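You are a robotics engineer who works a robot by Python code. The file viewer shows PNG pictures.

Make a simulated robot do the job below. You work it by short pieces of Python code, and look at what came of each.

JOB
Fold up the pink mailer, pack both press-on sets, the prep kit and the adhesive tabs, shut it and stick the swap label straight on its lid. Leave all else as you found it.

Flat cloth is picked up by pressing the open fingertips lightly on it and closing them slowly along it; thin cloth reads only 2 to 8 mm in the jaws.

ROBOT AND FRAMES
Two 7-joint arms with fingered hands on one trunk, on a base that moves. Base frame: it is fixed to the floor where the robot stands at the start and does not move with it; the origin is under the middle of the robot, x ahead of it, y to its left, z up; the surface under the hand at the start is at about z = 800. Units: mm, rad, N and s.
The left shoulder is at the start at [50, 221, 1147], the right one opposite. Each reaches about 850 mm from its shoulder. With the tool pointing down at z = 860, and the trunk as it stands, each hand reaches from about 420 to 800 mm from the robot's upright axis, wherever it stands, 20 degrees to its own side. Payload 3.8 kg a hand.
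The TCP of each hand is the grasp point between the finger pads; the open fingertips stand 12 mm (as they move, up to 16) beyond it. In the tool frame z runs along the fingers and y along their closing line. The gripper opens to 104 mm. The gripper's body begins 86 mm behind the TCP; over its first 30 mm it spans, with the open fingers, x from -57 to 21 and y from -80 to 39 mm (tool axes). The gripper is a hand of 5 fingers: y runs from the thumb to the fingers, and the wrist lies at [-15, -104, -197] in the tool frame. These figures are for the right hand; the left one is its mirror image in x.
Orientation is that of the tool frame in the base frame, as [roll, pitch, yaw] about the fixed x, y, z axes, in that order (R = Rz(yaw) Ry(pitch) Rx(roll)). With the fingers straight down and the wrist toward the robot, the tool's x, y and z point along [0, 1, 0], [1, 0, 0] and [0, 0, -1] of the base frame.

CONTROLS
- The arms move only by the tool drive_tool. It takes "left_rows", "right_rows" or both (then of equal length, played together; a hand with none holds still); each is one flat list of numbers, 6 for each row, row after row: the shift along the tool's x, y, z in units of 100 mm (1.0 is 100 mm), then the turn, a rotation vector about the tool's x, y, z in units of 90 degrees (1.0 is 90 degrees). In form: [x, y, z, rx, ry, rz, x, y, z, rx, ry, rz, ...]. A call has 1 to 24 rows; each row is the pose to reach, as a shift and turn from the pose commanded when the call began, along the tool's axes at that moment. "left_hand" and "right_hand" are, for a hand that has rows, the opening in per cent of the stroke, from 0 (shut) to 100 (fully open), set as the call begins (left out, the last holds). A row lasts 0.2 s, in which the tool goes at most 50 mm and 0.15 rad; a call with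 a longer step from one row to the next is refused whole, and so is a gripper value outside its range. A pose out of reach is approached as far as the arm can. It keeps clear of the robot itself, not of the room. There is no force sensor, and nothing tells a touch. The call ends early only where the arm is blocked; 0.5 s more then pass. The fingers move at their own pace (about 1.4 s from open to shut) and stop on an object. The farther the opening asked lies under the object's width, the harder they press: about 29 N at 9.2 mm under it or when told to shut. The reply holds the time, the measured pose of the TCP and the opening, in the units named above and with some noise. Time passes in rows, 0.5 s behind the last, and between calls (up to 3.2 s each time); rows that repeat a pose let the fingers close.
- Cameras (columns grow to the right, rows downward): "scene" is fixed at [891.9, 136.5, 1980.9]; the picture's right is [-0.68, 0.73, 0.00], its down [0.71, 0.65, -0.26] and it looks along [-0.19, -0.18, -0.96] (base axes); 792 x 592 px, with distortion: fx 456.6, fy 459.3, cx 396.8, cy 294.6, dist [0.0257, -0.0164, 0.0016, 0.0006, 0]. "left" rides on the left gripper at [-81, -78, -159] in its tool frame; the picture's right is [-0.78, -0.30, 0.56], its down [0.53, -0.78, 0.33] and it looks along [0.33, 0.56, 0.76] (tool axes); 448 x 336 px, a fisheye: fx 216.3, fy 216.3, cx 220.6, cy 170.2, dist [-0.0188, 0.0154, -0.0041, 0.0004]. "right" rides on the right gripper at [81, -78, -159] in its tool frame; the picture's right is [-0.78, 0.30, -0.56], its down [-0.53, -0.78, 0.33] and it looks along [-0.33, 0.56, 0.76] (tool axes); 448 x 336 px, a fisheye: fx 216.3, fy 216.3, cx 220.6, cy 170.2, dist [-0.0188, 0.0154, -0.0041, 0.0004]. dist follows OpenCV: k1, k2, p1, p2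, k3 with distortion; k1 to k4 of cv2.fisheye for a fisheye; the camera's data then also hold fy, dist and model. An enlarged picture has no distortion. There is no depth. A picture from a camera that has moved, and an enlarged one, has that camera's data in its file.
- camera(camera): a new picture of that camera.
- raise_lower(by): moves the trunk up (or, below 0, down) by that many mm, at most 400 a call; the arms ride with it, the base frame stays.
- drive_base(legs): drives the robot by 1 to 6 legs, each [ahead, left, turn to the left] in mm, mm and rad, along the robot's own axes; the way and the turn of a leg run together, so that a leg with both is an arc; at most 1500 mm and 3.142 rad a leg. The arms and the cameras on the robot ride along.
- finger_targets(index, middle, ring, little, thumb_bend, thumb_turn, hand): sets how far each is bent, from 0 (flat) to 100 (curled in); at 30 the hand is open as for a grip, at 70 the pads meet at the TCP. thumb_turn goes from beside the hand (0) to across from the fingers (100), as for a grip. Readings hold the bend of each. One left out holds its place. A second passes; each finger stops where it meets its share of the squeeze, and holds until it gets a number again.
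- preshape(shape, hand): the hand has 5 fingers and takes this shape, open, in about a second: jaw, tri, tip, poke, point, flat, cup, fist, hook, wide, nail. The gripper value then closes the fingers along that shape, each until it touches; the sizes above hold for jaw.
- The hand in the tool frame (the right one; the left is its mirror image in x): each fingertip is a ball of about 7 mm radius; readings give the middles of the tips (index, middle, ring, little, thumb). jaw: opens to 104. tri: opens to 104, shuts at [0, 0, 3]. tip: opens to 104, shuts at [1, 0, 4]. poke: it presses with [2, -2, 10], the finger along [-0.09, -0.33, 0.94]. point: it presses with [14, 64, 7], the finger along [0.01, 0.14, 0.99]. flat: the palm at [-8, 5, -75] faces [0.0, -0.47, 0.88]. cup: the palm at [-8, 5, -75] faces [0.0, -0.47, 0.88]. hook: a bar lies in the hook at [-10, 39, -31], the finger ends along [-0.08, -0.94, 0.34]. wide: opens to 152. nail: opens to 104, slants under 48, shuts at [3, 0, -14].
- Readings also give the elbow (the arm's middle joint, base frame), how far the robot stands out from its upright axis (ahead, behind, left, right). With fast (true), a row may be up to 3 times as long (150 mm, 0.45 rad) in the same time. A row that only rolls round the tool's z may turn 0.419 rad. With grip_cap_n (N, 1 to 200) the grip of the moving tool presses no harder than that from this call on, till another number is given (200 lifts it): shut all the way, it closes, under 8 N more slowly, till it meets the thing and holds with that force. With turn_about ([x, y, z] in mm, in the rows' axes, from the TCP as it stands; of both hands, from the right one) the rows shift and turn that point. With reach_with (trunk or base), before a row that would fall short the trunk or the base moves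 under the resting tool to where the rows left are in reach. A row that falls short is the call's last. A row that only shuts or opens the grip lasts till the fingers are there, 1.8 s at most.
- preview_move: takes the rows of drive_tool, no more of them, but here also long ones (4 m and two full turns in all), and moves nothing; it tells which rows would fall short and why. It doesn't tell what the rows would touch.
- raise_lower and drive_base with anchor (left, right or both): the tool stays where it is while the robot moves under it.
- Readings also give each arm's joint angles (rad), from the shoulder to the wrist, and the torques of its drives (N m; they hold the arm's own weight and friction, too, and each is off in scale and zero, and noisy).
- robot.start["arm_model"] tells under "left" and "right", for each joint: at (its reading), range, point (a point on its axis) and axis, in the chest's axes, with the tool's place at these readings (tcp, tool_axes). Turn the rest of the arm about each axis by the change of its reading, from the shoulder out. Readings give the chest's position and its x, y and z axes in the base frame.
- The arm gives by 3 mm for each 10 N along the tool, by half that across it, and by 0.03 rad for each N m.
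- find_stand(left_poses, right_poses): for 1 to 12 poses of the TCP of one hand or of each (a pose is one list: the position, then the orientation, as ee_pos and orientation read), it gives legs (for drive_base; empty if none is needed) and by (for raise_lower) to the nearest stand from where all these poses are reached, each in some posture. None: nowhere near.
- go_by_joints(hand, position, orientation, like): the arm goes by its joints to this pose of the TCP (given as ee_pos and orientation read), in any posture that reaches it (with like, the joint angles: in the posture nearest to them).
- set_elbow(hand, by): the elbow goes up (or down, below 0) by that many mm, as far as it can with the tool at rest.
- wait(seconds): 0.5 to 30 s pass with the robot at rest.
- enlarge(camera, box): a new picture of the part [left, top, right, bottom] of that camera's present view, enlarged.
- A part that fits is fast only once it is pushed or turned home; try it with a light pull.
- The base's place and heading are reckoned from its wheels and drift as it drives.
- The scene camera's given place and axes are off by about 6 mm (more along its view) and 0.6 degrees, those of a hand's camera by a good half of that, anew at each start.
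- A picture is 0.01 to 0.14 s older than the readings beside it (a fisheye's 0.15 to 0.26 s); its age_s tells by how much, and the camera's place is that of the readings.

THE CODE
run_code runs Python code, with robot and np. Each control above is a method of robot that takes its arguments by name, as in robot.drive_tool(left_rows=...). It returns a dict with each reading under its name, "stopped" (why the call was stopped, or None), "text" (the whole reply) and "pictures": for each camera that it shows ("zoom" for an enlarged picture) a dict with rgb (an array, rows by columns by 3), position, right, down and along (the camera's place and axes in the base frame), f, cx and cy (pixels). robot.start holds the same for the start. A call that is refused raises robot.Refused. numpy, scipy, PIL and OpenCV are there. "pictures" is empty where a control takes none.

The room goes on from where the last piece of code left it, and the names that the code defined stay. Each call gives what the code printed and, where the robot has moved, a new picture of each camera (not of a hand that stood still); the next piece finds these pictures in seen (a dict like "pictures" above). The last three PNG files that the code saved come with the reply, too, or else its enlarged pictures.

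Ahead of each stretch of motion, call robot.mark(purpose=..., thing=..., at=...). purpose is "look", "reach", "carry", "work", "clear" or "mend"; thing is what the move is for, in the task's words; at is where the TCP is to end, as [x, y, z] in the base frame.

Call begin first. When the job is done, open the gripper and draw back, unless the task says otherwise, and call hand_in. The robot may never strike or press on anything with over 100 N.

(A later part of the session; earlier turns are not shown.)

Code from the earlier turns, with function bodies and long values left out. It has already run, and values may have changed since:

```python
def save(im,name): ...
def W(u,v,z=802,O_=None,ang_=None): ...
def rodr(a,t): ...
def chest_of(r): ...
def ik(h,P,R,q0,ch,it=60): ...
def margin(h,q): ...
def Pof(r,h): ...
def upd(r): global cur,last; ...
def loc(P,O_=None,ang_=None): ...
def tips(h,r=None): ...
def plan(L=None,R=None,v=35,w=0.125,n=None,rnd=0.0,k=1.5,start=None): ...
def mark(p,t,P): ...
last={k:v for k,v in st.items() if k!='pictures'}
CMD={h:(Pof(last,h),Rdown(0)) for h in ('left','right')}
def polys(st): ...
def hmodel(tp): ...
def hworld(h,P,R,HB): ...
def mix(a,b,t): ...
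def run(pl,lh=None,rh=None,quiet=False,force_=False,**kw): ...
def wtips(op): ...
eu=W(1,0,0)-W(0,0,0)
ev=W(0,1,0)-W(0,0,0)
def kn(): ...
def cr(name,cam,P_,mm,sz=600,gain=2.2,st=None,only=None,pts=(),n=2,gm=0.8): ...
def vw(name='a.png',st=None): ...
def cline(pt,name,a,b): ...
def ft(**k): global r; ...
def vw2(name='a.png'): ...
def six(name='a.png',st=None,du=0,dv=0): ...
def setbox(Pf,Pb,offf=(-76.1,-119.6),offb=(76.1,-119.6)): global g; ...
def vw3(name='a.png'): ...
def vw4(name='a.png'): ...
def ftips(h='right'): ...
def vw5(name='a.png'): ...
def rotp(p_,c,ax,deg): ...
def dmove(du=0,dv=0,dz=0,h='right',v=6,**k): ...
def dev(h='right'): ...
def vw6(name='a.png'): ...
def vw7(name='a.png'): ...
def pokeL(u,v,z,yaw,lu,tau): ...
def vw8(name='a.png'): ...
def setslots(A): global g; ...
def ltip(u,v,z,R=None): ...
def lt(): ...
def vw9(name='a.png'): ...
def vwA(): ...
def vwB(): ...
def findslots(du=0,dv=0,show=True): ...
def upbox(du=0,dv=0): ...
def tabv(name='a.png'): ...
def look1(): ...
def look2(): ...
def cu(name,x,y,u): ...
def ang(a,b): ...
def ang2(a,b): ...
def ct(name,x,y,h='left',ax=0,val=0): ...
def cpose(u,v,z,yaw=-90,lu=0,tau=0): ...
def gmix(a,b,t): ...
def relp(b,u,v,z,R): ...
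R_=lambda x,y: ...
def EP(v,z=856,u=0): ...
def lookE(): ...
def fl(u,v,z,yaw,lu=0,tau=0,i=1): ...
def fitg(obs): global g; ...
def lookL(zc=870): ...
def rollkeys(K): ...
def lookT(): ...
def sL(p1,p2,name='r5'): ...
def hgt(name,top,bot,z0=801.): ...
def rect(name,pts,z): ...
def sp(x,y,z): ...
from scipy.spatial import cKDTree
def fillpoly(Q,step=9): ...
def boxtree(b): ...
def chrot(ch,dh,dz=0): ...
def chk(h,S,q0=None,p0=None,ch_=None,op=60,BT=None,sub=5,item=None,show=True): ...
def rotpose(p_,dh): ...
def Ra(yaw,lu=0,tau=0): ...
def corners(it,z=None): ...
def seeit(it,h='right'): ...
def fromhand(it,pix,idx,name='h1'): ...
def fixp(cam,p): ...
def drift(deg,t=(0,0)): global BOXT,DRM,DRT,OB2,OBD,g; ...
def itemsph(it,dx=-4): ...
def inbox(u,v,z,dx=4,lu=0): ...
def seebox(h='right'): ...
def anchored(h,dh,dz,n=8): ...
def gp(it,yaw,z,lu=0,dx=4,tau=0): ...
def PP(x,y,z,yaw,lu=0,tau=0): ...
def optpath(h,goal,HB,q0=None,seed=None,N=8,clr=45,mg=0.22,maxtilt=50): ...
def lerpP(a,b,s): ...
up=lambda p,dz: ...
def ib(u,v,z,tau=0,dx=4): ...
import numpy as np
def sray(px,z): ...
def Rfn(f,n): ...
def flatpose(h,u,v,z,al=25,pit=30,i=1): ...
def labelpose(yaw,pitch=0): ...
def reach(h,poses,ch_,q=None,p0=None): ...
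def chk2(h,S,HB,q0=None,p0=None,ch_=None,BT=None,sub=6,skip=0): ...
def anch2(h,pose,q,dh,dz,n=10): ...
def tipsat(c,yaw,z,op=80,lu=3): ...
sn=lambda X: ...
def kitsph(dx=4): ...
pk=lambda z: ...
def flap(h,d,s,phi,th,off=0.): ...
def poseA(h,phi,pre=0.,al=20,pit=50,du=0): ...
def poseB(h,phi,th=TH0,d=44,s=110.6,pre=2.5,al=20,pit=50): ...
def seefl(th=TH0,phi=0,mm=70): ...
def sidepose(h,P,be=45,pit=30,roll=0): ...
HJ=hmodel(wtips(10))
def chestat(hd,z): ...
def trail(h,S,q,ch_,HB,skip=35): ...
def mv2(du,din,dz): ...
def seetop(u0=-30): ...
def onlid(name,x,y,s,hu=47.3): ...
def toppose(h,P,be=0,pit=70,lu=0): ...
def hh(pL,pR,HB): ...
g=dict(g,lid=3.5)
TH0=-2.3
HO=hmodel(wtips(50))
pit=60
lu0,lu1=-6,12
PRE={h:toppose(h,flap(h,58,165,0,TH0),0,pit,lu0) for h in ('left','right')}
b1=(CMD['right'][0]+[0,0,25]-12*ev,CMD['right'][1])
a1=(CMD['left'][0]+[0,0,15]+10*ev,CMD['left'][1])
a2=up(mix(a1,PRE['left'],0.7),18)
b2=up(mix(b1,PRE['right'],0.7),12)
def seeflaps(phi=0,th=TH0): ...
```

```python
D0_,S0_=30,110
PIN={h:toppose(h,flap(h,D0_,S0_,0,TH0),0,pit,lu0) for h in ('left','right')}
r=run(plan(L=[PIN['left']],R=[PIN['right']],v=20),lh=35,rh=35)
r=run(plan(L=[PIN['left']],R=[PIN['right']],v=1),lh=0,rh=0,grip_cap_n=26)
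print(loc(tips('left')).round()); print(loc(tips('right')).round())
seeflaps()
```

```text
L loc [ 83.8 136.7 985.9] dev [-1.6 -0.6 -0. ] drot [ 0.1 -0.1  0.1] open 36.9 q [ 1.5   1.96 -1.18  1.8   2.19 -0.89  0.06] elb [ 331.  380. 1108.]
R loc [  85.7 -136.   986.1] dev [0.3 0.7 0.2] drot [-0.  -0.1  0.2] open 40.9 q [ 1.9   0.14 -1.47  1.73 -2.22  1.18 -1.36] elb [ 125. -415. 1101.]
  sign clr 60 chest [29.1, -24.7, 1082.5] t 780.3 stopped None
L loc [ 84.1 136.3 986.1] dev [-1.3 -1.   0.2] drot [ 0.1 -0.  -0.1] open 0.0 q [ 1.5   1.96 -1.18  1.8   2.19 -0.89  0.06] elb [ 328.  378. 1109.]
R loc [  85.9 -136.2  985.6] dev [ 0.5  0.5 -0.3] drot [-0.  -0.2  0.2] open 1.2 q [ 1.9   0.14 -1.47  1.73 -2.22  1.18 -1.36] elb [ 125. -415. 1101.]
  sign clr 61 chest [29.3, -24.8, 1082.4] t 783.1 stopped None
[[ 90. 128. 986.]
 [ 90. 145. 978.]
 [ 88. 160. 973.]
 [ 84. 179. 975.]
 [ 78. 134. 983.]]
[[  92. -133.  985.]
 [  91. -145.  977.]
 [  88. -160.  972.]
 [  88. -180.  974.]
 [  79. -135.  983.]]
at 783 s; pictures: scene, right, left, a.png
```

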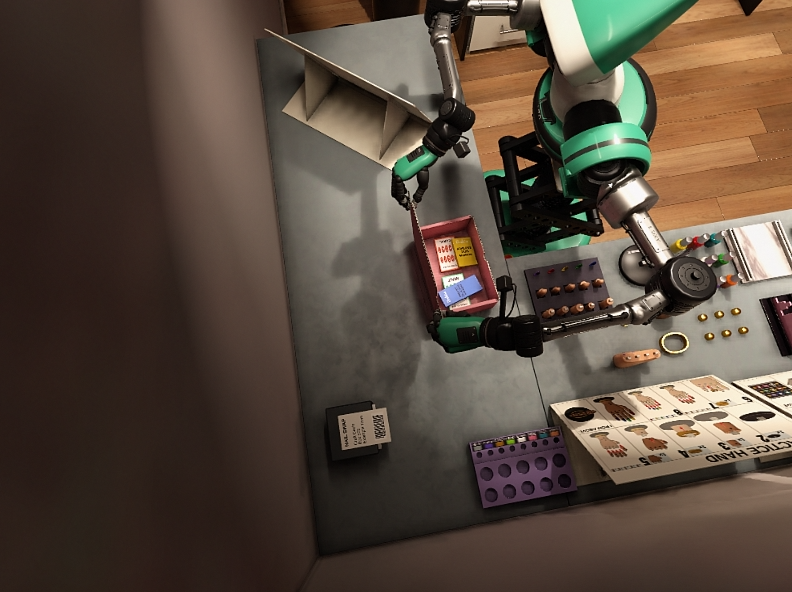

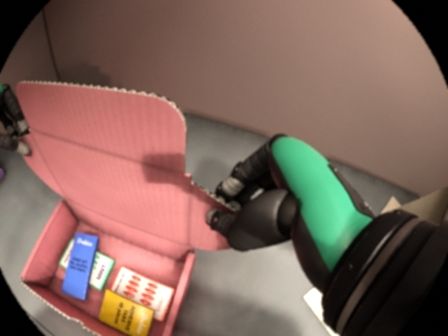

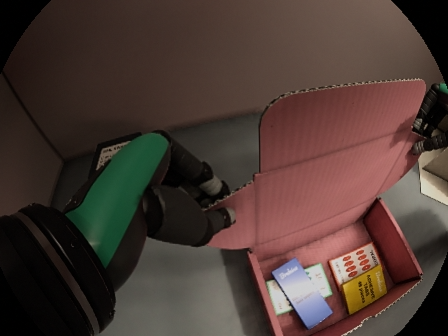

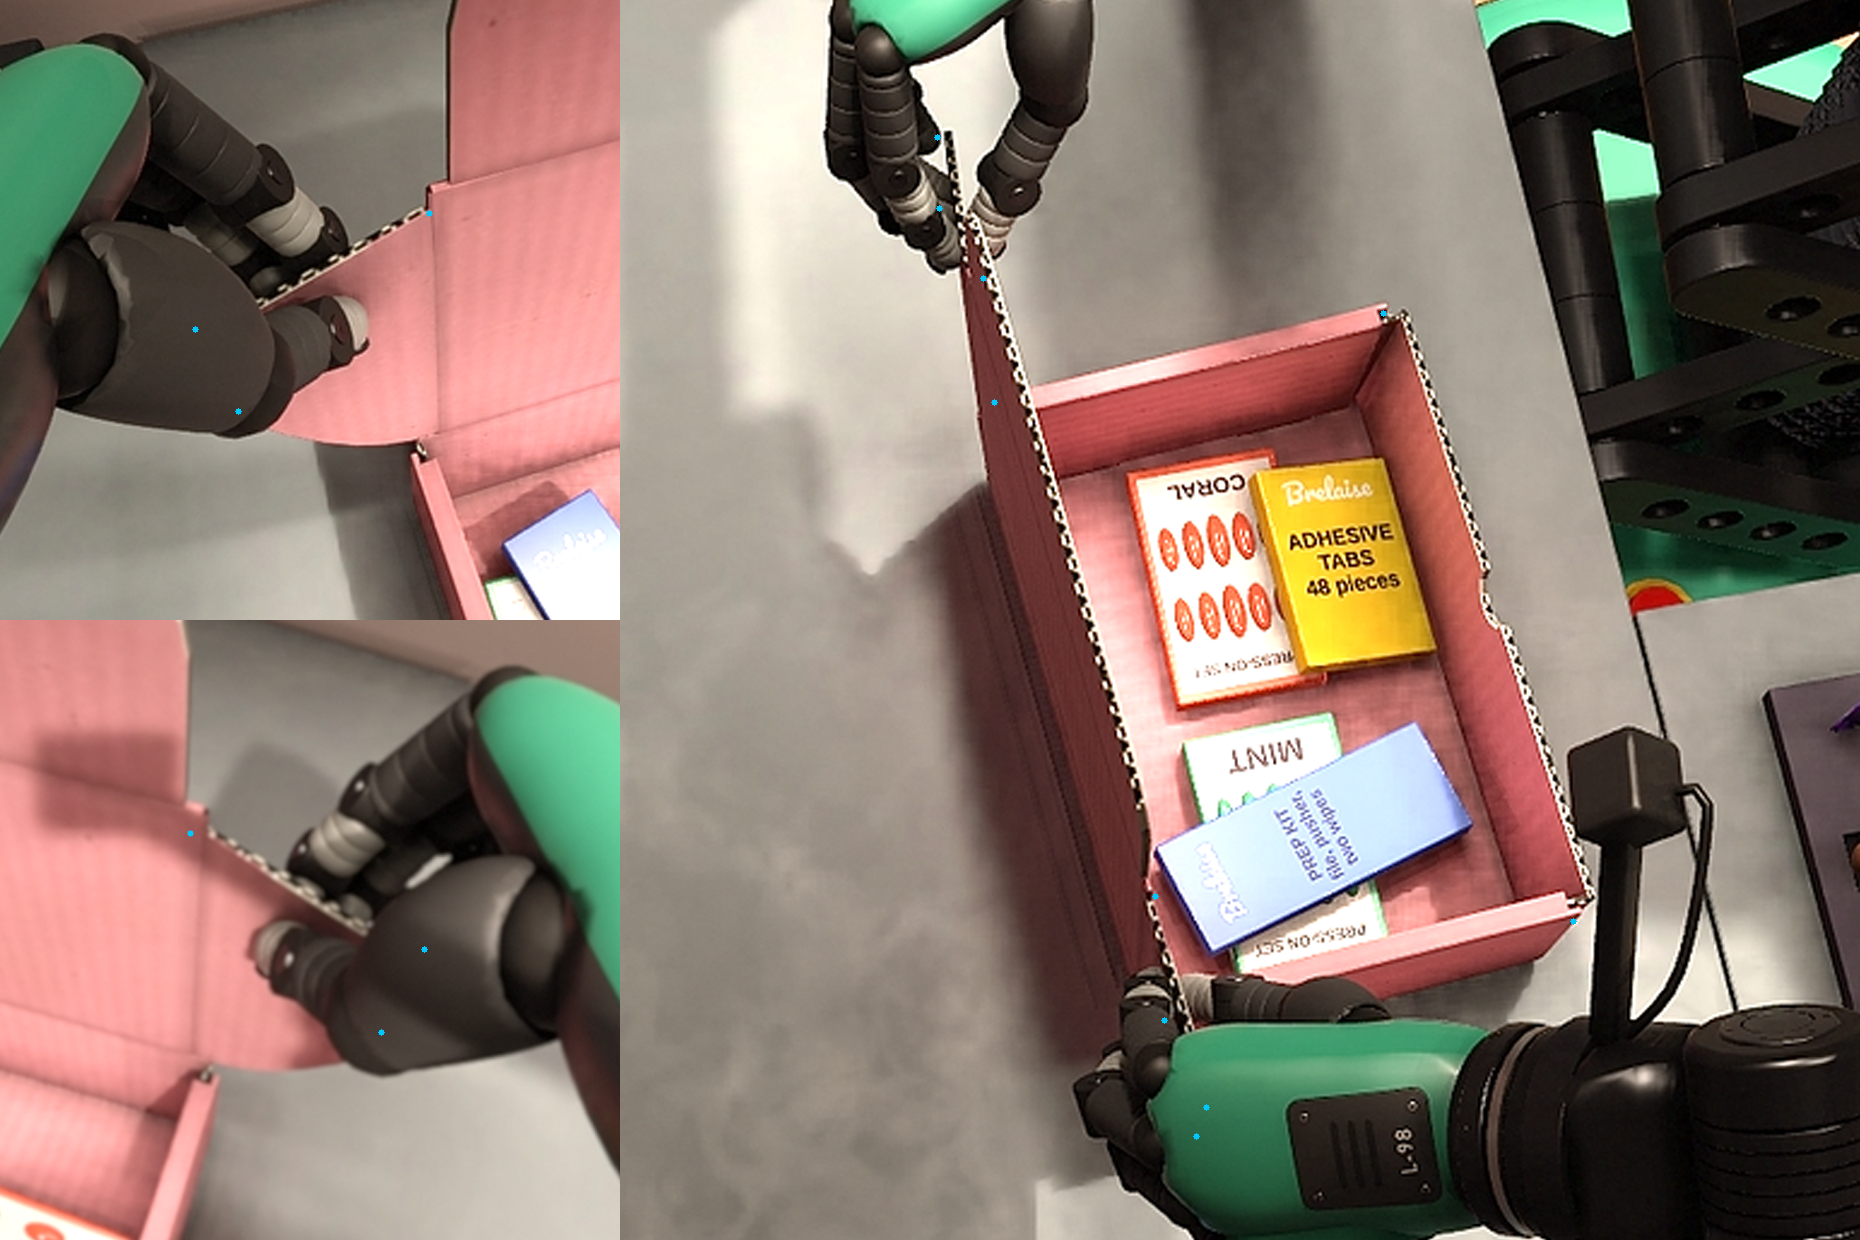

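```python
def rot(h,b,phi=None,dz=-3,d=D0_,lu=None):
    phi=0.92*b if phi is None else phi; lu=lu0+(lu1-lu0)*b/62 if lu is None else lu
    return toppose(h,flap(h,d,S0_,phi,TH0)+[0,0,dz],b,pit,lu)
mark('work','pink mailer',rot('left',62)[0])
bs=[6,15,30,45]
r=run(plan(L=[rot('left',b) for b in bs],R=[rot('right',b) for b in bs],v=12,w=0.1))
print(loc(tips('left')).round()); print(loc(tips('right')).round())
seeflaps(41)
```

```text
L loc [ 64.8 129.7 986.7] dev [-0.8 -0.1  3. ] drot [-0.  -0.5 -0.4] open 0.0 q [ 1.21  2.16 -0.93  2.13  1.65 -0.82  1.24] elb [ 289.  382. 1172.]
R loc [  65.5 -129.7  984.9] dev [-0.1 -0.5  1.2] drot [-0.2 -0.5  0. ] open 0.5 q [ 2.04 -0.13 -1.52  1.56 -2.07  1.62 -0.69] elb [ 163. -345. 1142.]
  sign clr 94 chest [25.8, -25.0, 1084.0] t 785.3 stopped None
[[ 72. 126. 985.]
 [ 63. 138. 979.]
 [ 52. 151. 971.]
 [ 37. 162. 975.]
 [ 60. 123. 985.]]
[[  72. -129.  984.]
 [  63. -139.  975.]
 [  51. -148.  971.]
 [  39. -164.  973.]
 [  60. -123.  984.]]
at 785 s; pictures: scene, right, left, a.png
```

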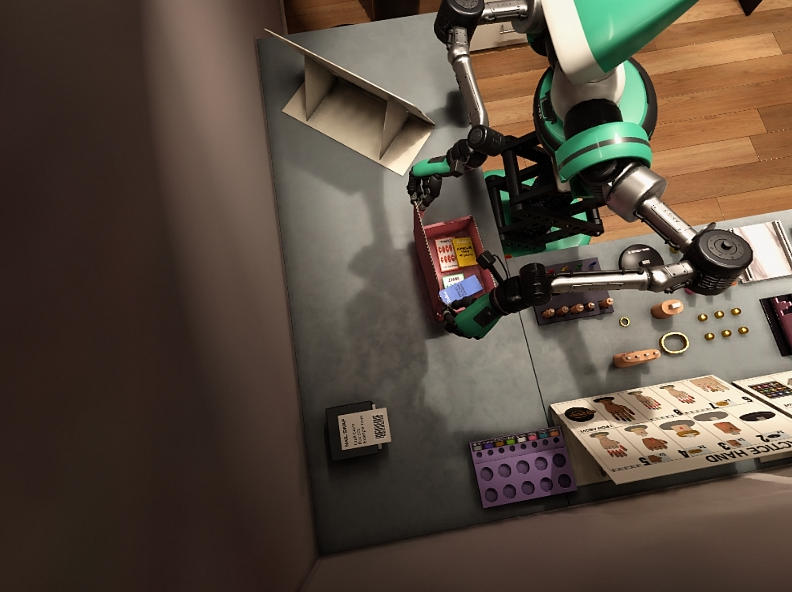

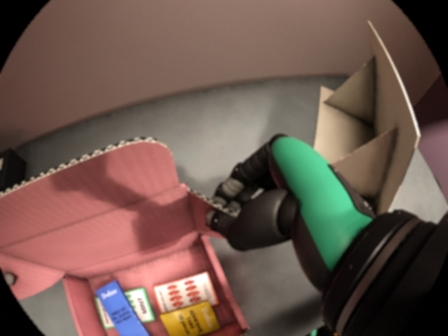

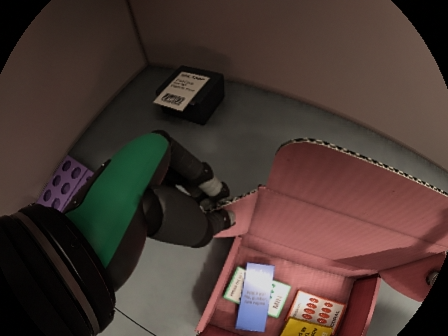

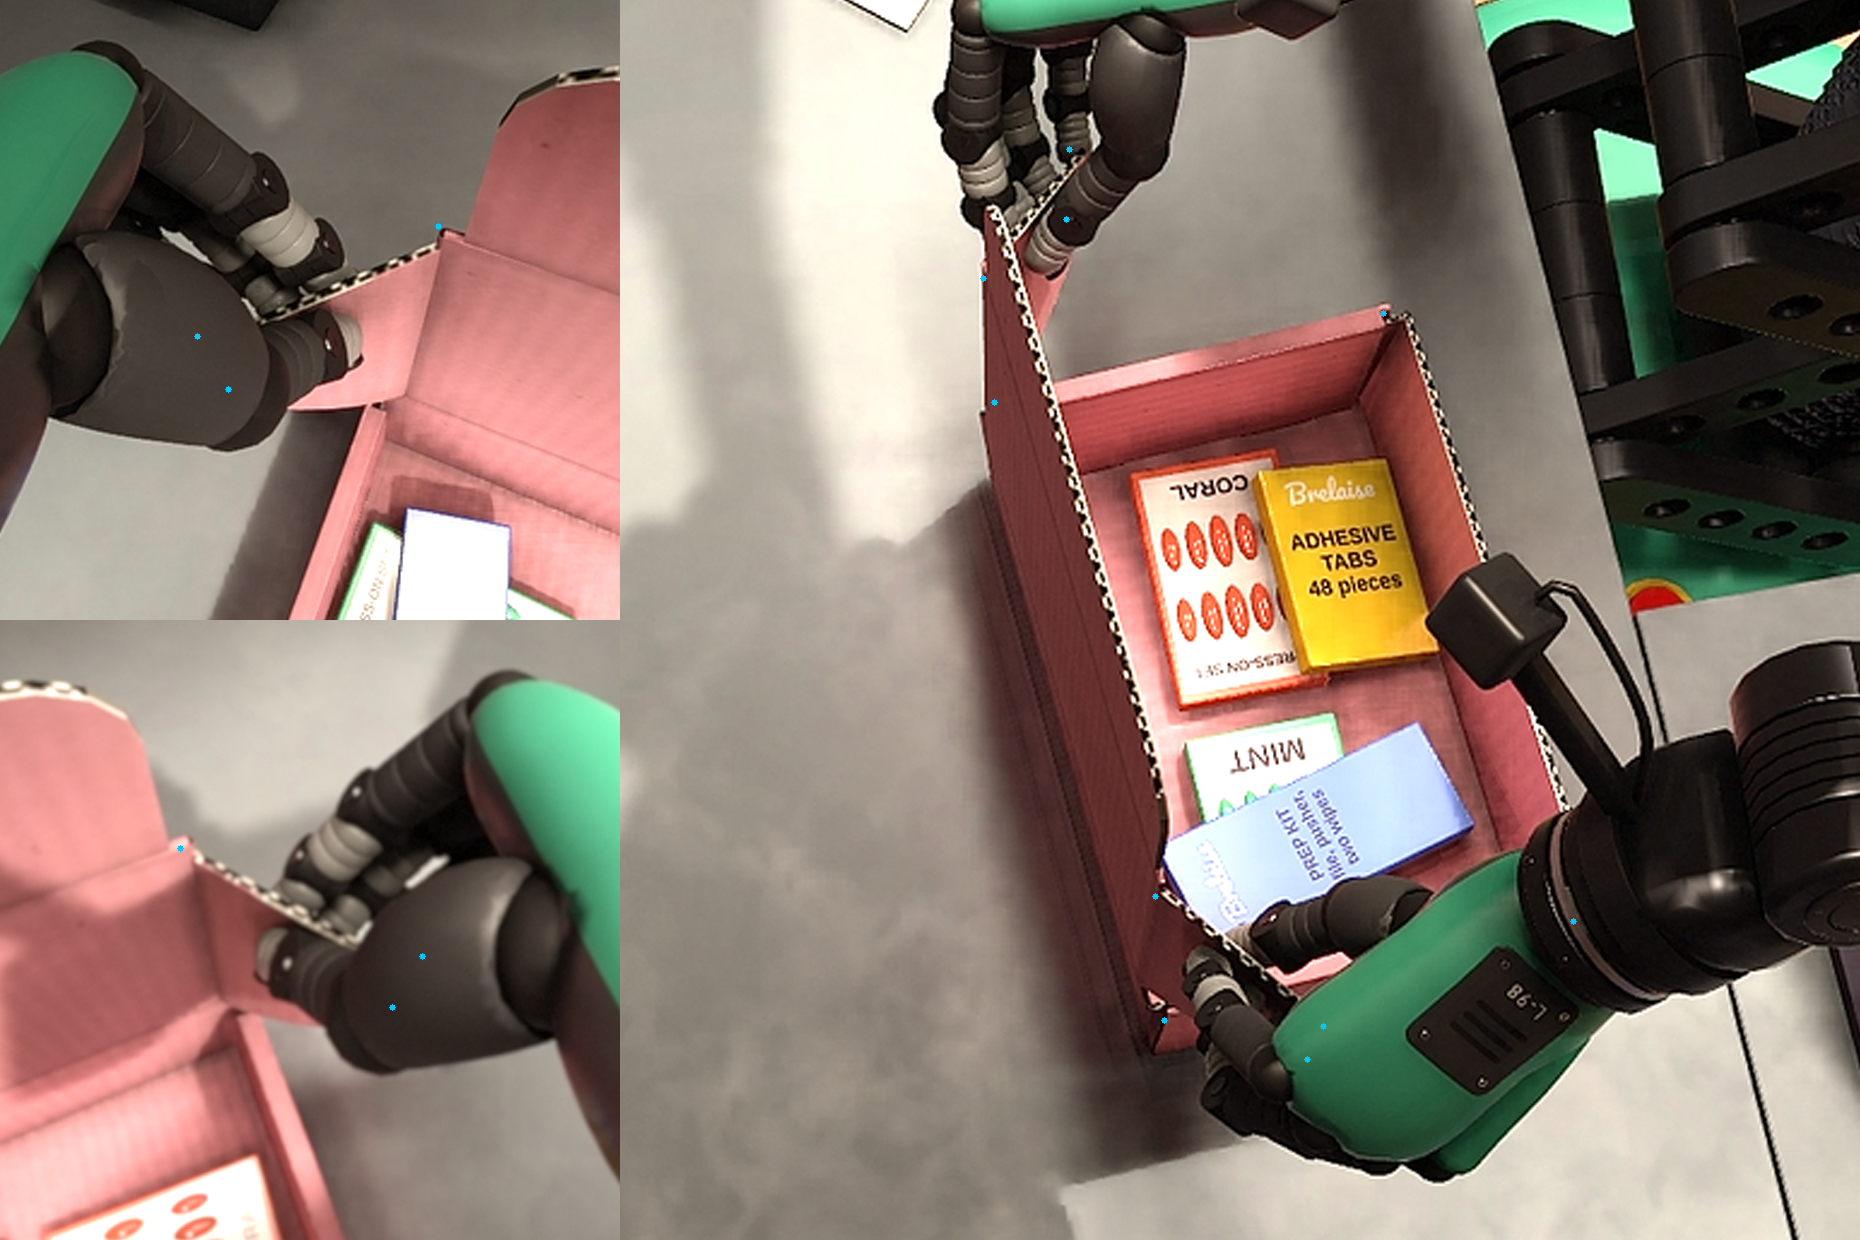

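```python
def lidtree(th):
    Q=polys(dict(g,lid=th+6)); return cKDTree(np.vstack([fillpoly(Q[k_]) for k_ in ('lid','T')])),cKDTree(np.vstack([fillpoly(Q[k_]) for k_ in ('F','oL','oR','sL','sR','B')]))
def pinpose(h,phi,th,b,lu,rho,pit=60,dz=-3,d=30,s=110,dv=0):
    P,R=toppose(h,flap(h,d,s,phi,th)+[0,dv,dz],b,pit,lu); return (P,rodr(-ev,np.radians(rho))@R)
t_=rodr(-ev,np.radians(30))@np.array([0,0,1.]); print('check',t_@eu)   # up should tip toward -u
def misal(h,R,phi,th):
    n=flap(h,0,0,phi,th,1.)-flap(h,0,0,phi,th,0.); n=n[0]*eu+n[1]*ev+[0,0,n[2]]; return np.degrees(np.arccos(abs(R[:,1]@n)))
ch=chest_of(last); HJ3=hmodel(wtips(3))
TE=40; LT,WT=lidtree(TE); rows=[]
qs={h:np.array(last[h+'_joint angles']) for h in ('left','right')}
for rho in (10,20,30):
  for b in (55,65,75):
    for lu in (12,22,32):
        o=[]; ok=True
        pp={h:pinpose(h,95,TE,b,lu,rho) for h in qs}
        for h in qs:
            q=qs[h].copy()
            for t_ in (0.33,0.66,1): q,e=ik(h,*mix(CMD[h],pp[h],t_),q,ch)
            H=hworld(h,*pp[h],HJ3); o+= [e*300,margin(h,q)]
        cl=(LT.query(H[:,:3])[0]-H[:,3]).min(); cw=(WT.query(H[:,:3])[0]-H[:,3]).min()
        rows.append((rho,b,lu,*np.round(o,2),round(cl),round(cw),round(hh(pp['left'],pp['right'],HJ3)),round(misal('right',pp['right'][1],95,TE))))
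for x in rows:
    if x[3]<2 and x[5]<2: print([float(y) for y in x])
```

```text
check -0.4999999999999782
[10.0, 55.0, 12.0, 0.05, 0.01, 0.01, 0.13, 8.0, 35.0, 101.0, 46.0]
[10.0, 55.0, 22.0, 0.03, 0.14, 0.01, 0.26, 10.0, 34.0, 157.0, 52.0]
[10.0, 55.0, 32.0, 0.02, 0.23, 0.02, 0.37, 10.0, 32.0, 178.0, 59.0]
[10.0, 65.0, 22.0, 0.02, 0.07, 0.01, 0.18, 10.0, 32.0, 148.0, 43.0]
[10.0, 65.0, 32.0, 0.02, 0.17, 0.01, 0.31, 13.0, 31.0, 176.0, 51.0]
[10.0, 75.0, 22.0, 0.03, 0.0, 0.01, 0.11, 8.0, 31.0, 130.0, 34.0]
[10.0, 75.0, 32.0, 0.01, 0.12, 0.01, 0.24, 13.0, 30.0, 174.0, 43.0]
[20.0, 55.0, 22.0, 0.0, 0.07, 0.04, 0.23, 11.0, 32.0, 157.0, 53.0]
[20.0, 55.0, 32.0, 0.0, 0.16, 0.04, 0.36, 10.0, 30.0, 178.0, 60.0]
[20.0, 65.0, 22.0, 0.0, 0.01, 0.04, 0.15, 13.0, 31.0, 148.0, 44.0]
[20.0, 65.0, 32.0, 0.0, 0.1, 0.06, 0.29, 13.0, 29.0, 176.0, 52.0]
[20.0, 75.0, 32.0, 0.05, 0.05, 0.06, 0.22, 15.0, 28.0, 174.0, 44.0]
[30.0, 55.0, 22.0, 0.0, 0.02, 0.0, 0.18, 11.0, 31.0, 157.0, 53.0]
[30.0, 55.0, 32.0, 0.0, 0.09, 0.0, 0.32, 11.0, 30.0, 178.0, 61.0]
[30.0, 65.0, 32.0, 0.01, 0.05, 0.0, 0.25, 13.0, 28.0, 176.0, 52.0]
[30.0, 75.0, 32.0, 0.0, 0.01, 0.0, 0.18, 15.0, 25.0, 174.0, 44.0]
at 785 s; pictures: none, as the robot has not moved
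```

```python
SS={h:[pinpose(h,58,TH0,60,12,0),pinpose(h,80,TH0,68,15,0),pinpose(h,104,TH0,72,18,0)] for h in ('left','right')}
for h in SS: chk2(h,SS[h],HJ3,skip=35)
print([round(hh(a,b,HJ3)) for a,b in zip(SS['left'],SS['right'])])
r=run(plan(L=SS['left'],R=SS['right'],v=10,w=0.1),lh=0,rh=0,grip_cap_n=14)
print(loc(tips('left')).round()); print(loc(tips('right')).round())
seeflaps(100)
```

```text
left e0 m0.33 s280/307 b37/56 d242 | e0 m0.29 s286/308 b43/60 d253 | e0 m0.28 s286/313 b42/54 d263 [ 1.09  2.15 -0.77  2.24  1.54 -1.02  1.85] elb [ 298.  370. 1184.]
right e0 m0.17 s89/131 b36/56 d454 | e0 m0.10 s89/144 b42/59 d446 | e0 m0.06 s90/158 b42/54 d436 [ 2.01 -0.34 -1.46  1.3  -2.    1.78 -0.37] elb [ 186. -294. 1133.]
[131, 117, 102]
L loc [ 55.9 106.  989.3] dev [-0.4  5.9  5.2] drot [ 0.1 -1.2  0.9] open 0.0 q [ 1.1   2.17 -0.76  2.24  1.54 -1.02  1.85] elb [ 293.  373. 1182.]
R loc [  57.4 -107.6  987.6] dev [ 1.1 -8.2  3.5] drot [-0.9 -0.1 -1.2] open 1.9 q [ 2.14 -0.32 -1.55  1.32 -1.85  1.72 -0.33] elb [ 179. -295. 1158.]
  sign clr 109 chest [26.8, -24.4, 1080.1] t 787.1 stopped None
[[ 65. 110. 985.]
 [ 51. 113. 979.]
 [ 36. 117. 975.]
 [ 17. 123. 977.]
 [ 54.  98. 989.]]
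[[  70. -114.  983.]
 [  54. -115.  977.]
 [  35. -115.  975.]
 [  19. -127.  974.]
 [  58. -100.  988.]]
at 787 s; pictures: scene, right, left, a.png
```

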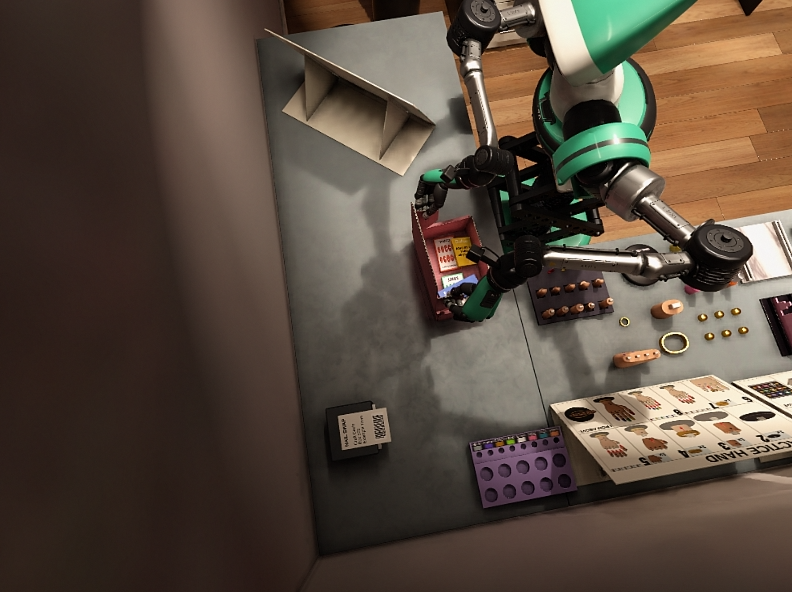

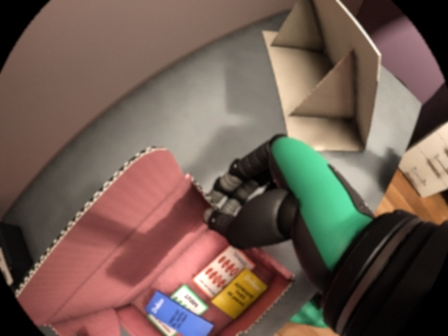

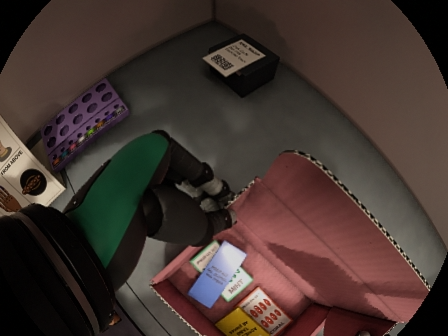

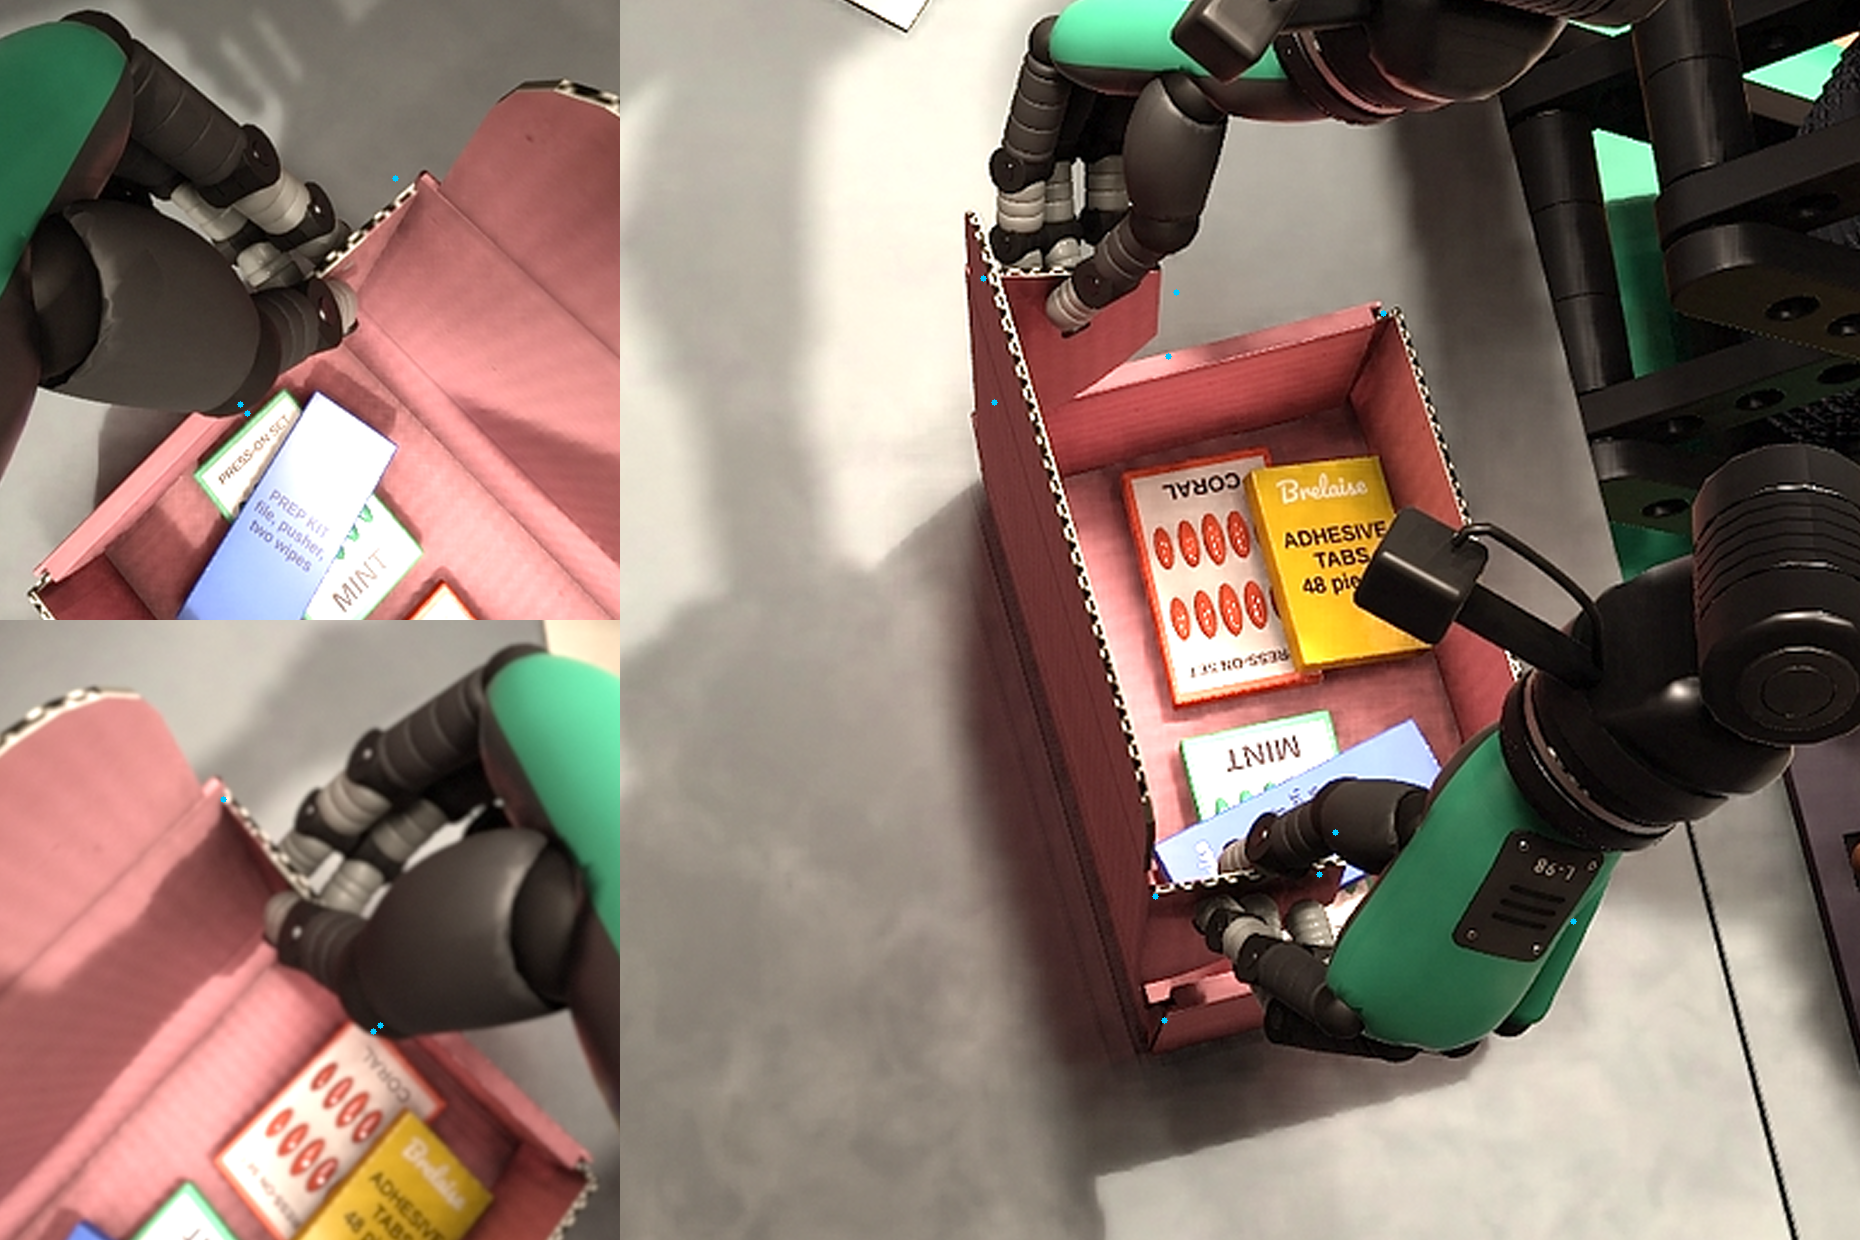

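```python
PM={h:loc(Pof(last,h)) for h in ('left','right')}; print(PM)
HG=np.array([82.,0,876])
def lowpose(h,dth,vv,b,lu,rho,du=0,dz=-2.5):
    x=PM[h]-HG; c,s_=np.cos(np.radians(dth)),np.sin(np.radians(dth))
    X=HG+[x[0]*c-x[2]*s_+du,0,x[0]*s_+x[2]*c+dz]; X[1]=vv
    return (W(*X),pinpose(h,95,0,b,lu,rho)[1])
VV={'left':97.0,'right':-99.0}
SS={h:[lowpose(h,5,VV[h],72,18,1),lowpose(h,15,VV[h],72,18,3),lowpose(h,27,VV[h],72,19,6,3)] for h in VV}
for h in SS: chk2(h,SS[h],HJ3,skip=35); print([loc(p[0]).round().tolist() for p in SS[h]])
r=run(plan(L=SS['left'],R=SS['right'],v=9,w=0.1))
print(loc(tips('left')).round()); print(loc(tips('right')).round())
def seein(th):
    a=cr('h1','right',W(50,108,890),70,sz=620,gain=1.6,n=3); b=cr('h2','left',W(50,-108,890),70,sz=620,gain=2.0,n=3)
    e=cr('s3','scene',W(20,0,930),215,sz=1240,gain=1.6,n=2,pts=[W(u_,v_,878) for u_ in (-74.5,74.5) for v_ in (-119.5,119.5)]+[W(*flap(h,0,145,90,th)) for h in VV])
    save(np.hstack([np.vstack([a,b]),e]),'a.png')
seein(22)
```

```text
{'left': array([ 55.92, 105.95, 989.3 ]), 'right': array([  57.42, -107.6 ,  987.6 ])}
left e0 m0.23 s285/318 b44/55 d271 | e0 m0.14 s292/306 b54/64 d280 | e0 m0.07 s295/291 b70/79 d291 [ 1.24  2.38 -1.01  2.45  1.48 -0.78  1.87] elb [ 229.  384. 1188.]
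[[46.0, 97.0, 984.0], [27.0, 97.0, 976.0], [10.0, 97.0, 963.0]]
right e0 m0.07 s106/169 b43/55 d436 | e0 m0.08 s109/170 b52/63 d441 | e0 m0.09 s113/174 b67/76 d450 [ 2.13 -0.31 -1.59  1.54 -1.92  1.71 -0.12] elb [ 179. -298. 1156.]
[[48.0, -99.0, 983.0], [29.0, -99.0, 975.0], [12.0, -99.0, 962.0]]
L loc [  8.6 102.1 968.2] dev [-1.8  5.1  5.6] drot [-0.  -1.1  1.1] open 0.0 q [ 1.25  2.4  -1.    2.45  1.47 -0.78  1.88] elb [ 226.  385. 1190.]
R loc [  11.5 -105.5  966.9] dev [-0.9 -6.5  5.1] drot [-0.8 -0.5 -1.6] open 1.8 q [ 2.14 -0.3  -1.59  1.55 -1.92  1.74 -0.09] elb [ 176. -295. 1161.]
  sign clr 112 chest [26.8, -24.8, 1079.4] t 789.1 stopped None
[[ 19. 106. 964.]
 [  6. 109. 958.]
 [-11. 112. 953.]
 [-29. 120. 952.]
 [  7.  94. 968.]]
[[  25. -113.  965.]
 [   8. -112.  955.]
 [  -9. -112.  952.]
 [ -25. -124.  949.]
 [  12.  -98.  968.]]
at 789 s; pictures: scene, right, left, a.png
```

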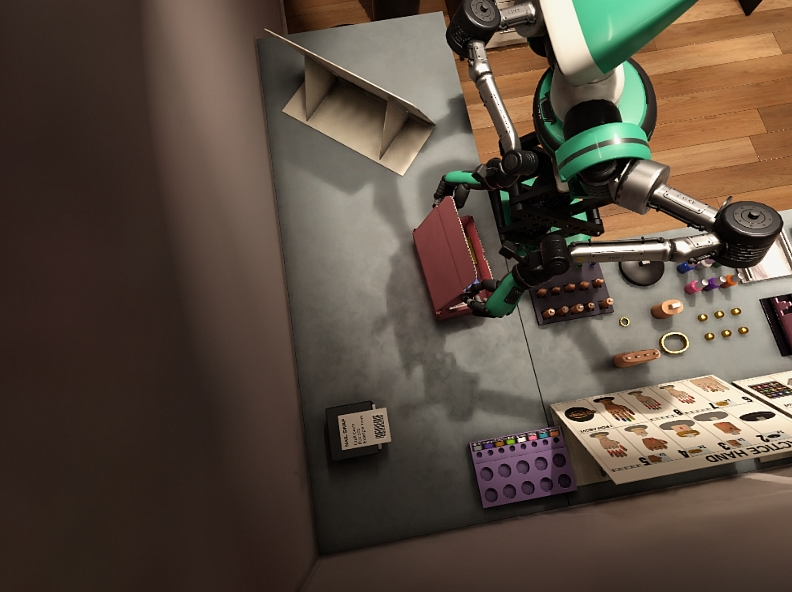

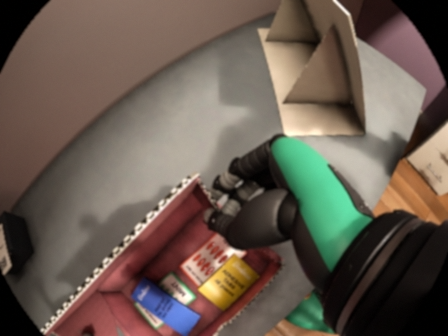

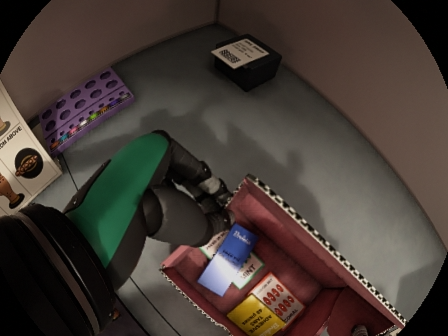

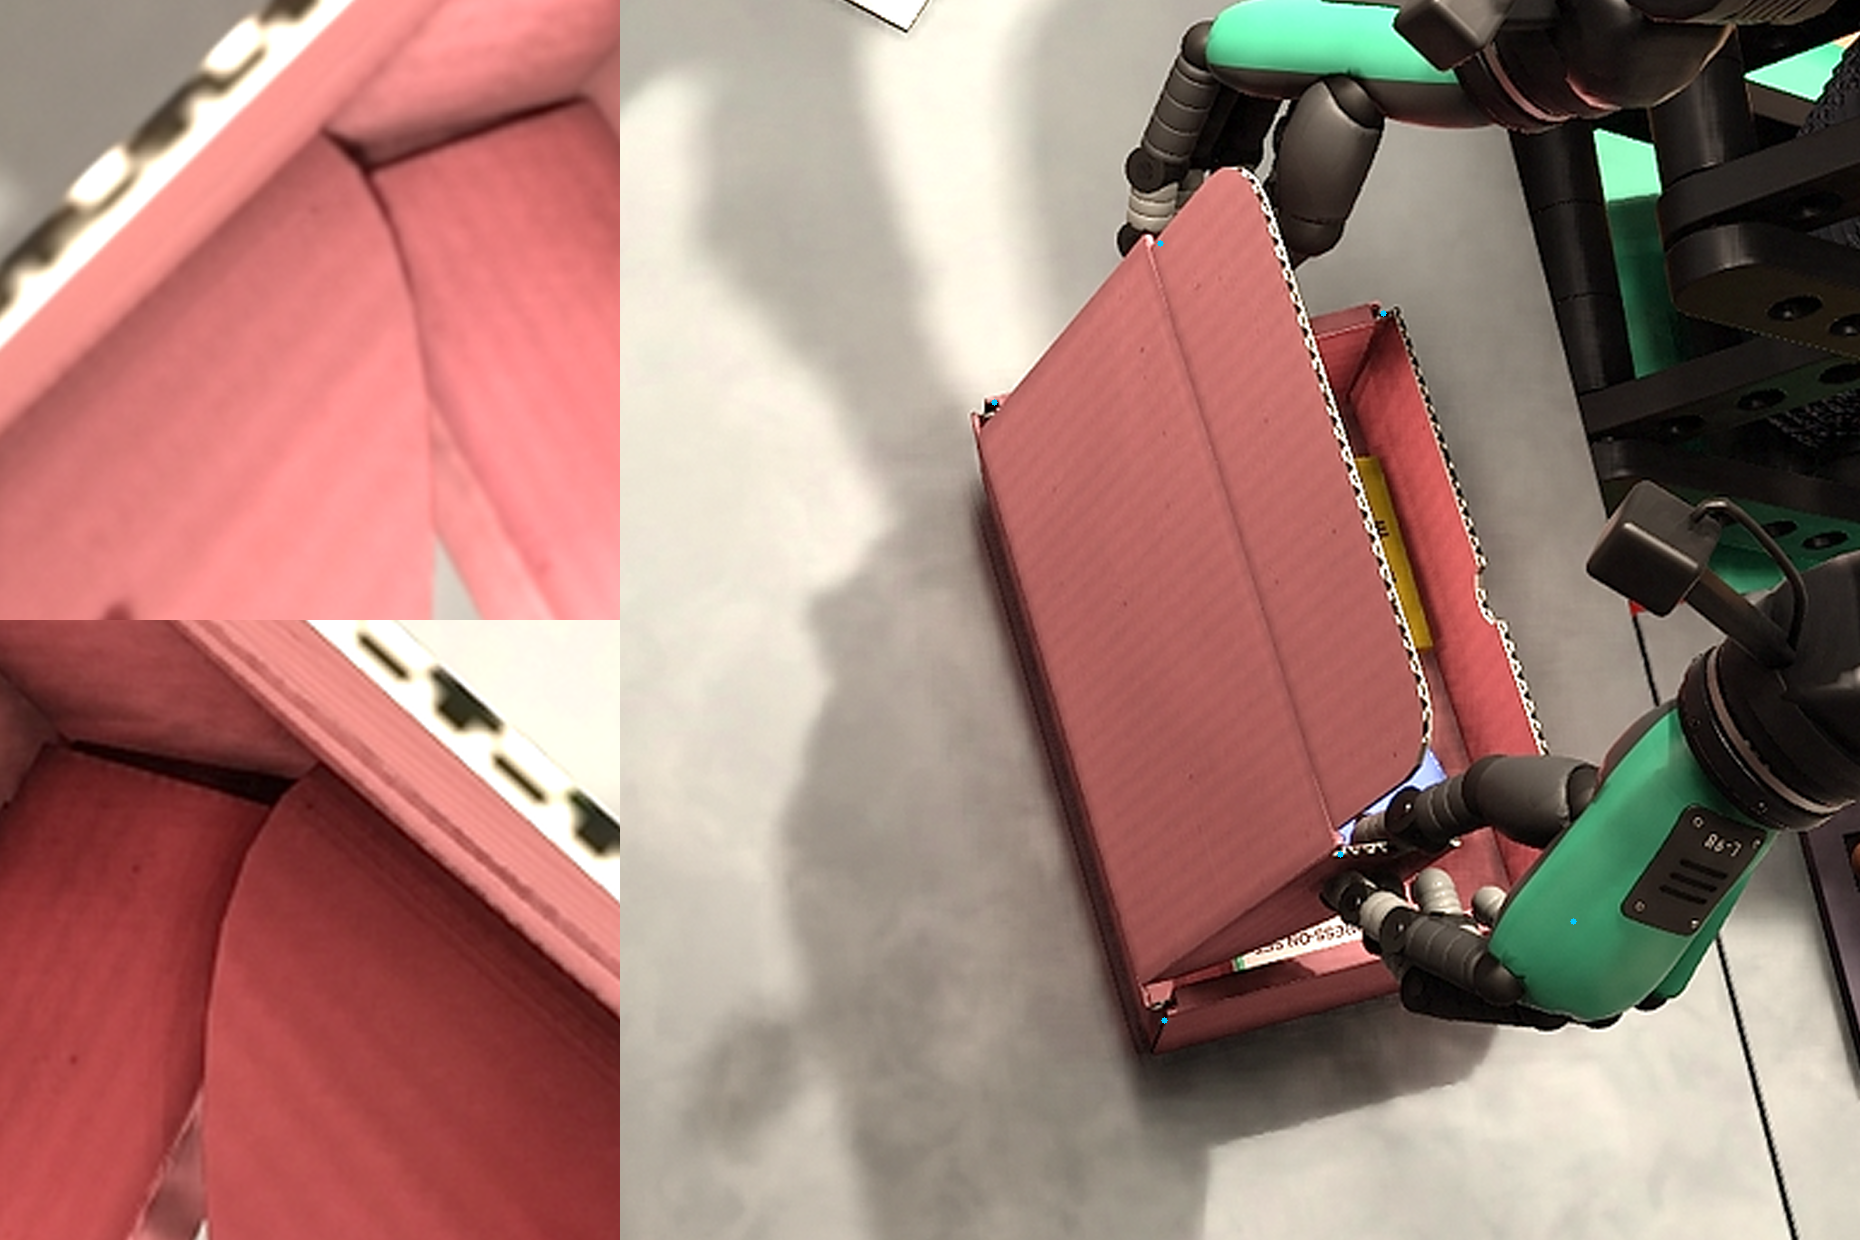

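```python
VV={'left':99.0,'right':-100.5}
for lu_,b_,rho_ in ((26,70,8),(30,70,8),(30,66,6)):
    SS={h:[lowpose(h,38,VV[h],(72+b_)/2,(19+lu_)/2,(6+rho_)/2,5),lowpose(h,50,VV[h],b_,lu_,rho_,8)] for h in VV}
    LT,WT=lidtree(44.5)
    for h in SS:
        chk2(h,SS[h],HJ3,skip=35); H=hworld(h,SS[h][-1][0]-8*eu+[0,0,5]+(1 if h=='left' else -1)*5*ev,SS[h][-1][1],HJ3)
        print('   lid clr %.0f wall clr %.0f'%((LT.query(H[:,:3])[0]-H[:,3]).min(),(WT.query(H[:,:3])[0]-H[:,3]).min()),'mis %.0f'%misal(h,SS[h][-1][1],95,44))
```

```text
left e0 m0.07 s277/275 b84/91 d298 | e0 m0.07 s261/259 b69/85 d300 [ 1.32  2.44 -1.24  2.44  1.61 -0.62  1.56] elb [ 207.  390. 1175.]
   lid clr 8 wall clr 28 mis 41
right e0 m0.10 s108/180 b82/88 d457 | e0 m0.15 s102/184 b68/86 d464 [ 2.06 -0.22 -1.64  1.75 -2.01  1.59 -0.03] elb [ 173. -326. 1141.]
   lid clr 8 wall clr 26 mis 41
left e0 m0.07 s275/273 b84/91 d298 | e0 m0.10 s258/256 b68/85 d298 [ 1.36  2.41 -1.27  2.38  1.75 -0.66  1.42] elb [ 212.  394. 1164.]
   lid clr 9 wall clr 28 mis 45
right e0 m0.11 s106/180 b81/88 d457 | e0 m0.18 s98/182 b68/85 d464 [ 2.04 -0.16 -1.63  1.79 -2.03  1.53 -0.04] elb [ 168. -341. 1136.]
   lid clr 9 wall clr 25 mis 45
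left e0 m0.07 s276/273 b84/90 d297 | e0 m0.12 s259/257 b70/88 d294 [ 1.37  2.37 -1.25  2.34  1.82 -0.73  1.3 ] elb [ 222.  395. 1160.]
   lid clr 8 wall clr 29 mis 48
right e0 m0.11 s104/180 b81/88 d457 | e0 m0.20 s96/180 b71/89 d464 [ 2.03 -0.13 -1.62  1.79 -2.01  1.5  -0.14] elb [ 164. -350. 1133.]
   lid clr 8 wall clr 26 mis 48
at 789 s; pictures: none, as the robot has not moved
```

```python
lu_,b_,rho_=26,70,8
SS={h:[lowpose(h,38,VV[h],(72+b_)/2,(19+lu_)/2,(6+rho_)/2,5),lowpose(h,50,VV[h],b_,lu_,rho_,8)] for h in VV}
r=run(plan(L=SS['left'],R=SS['right'],v=10,w=0.1))
print(loc(tips('left')).round()); print(loc(tips('right')).round())
seein(44)
```

```text
L loc [-13.4 104.1 930.5] dev [0.1 5.1 4.1] drot [ 0.  -0.9  1.2] open 0.0 q [ 1.32  2.46 -1.23  2.44  1.6  -0.61  1.58] elb [ 201.  390. 1178.]
R loc [ -10.9 -106.8  928.5] dev [ 0.4 -6.3  2.1] drot [-1.1  0.1 -1.6] open 2.5 q [ 2.06 -0.22 -1.63  1.75 -2.02  1.64 -0.02] elb [ 174. -325. 1139.]
  sign clr 101 chest [28.2, -24.7, 1078.8] t 790.7 stopped None
[[ -2. 107. 927.]
 [-18. 110. 920.]
 [-32. 114. 914.]
 [-49. 124. 912.]
 [-20.  93. 930.]]
[[   4. -113.  925.]
 [ -16. -112.  917.]
 [ -31. -115.  913.]
 [ -46. -128.  910.]
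 [ -14.  -98.  929.]]
at 791 s; pictures: scene, right, left, a.png
```

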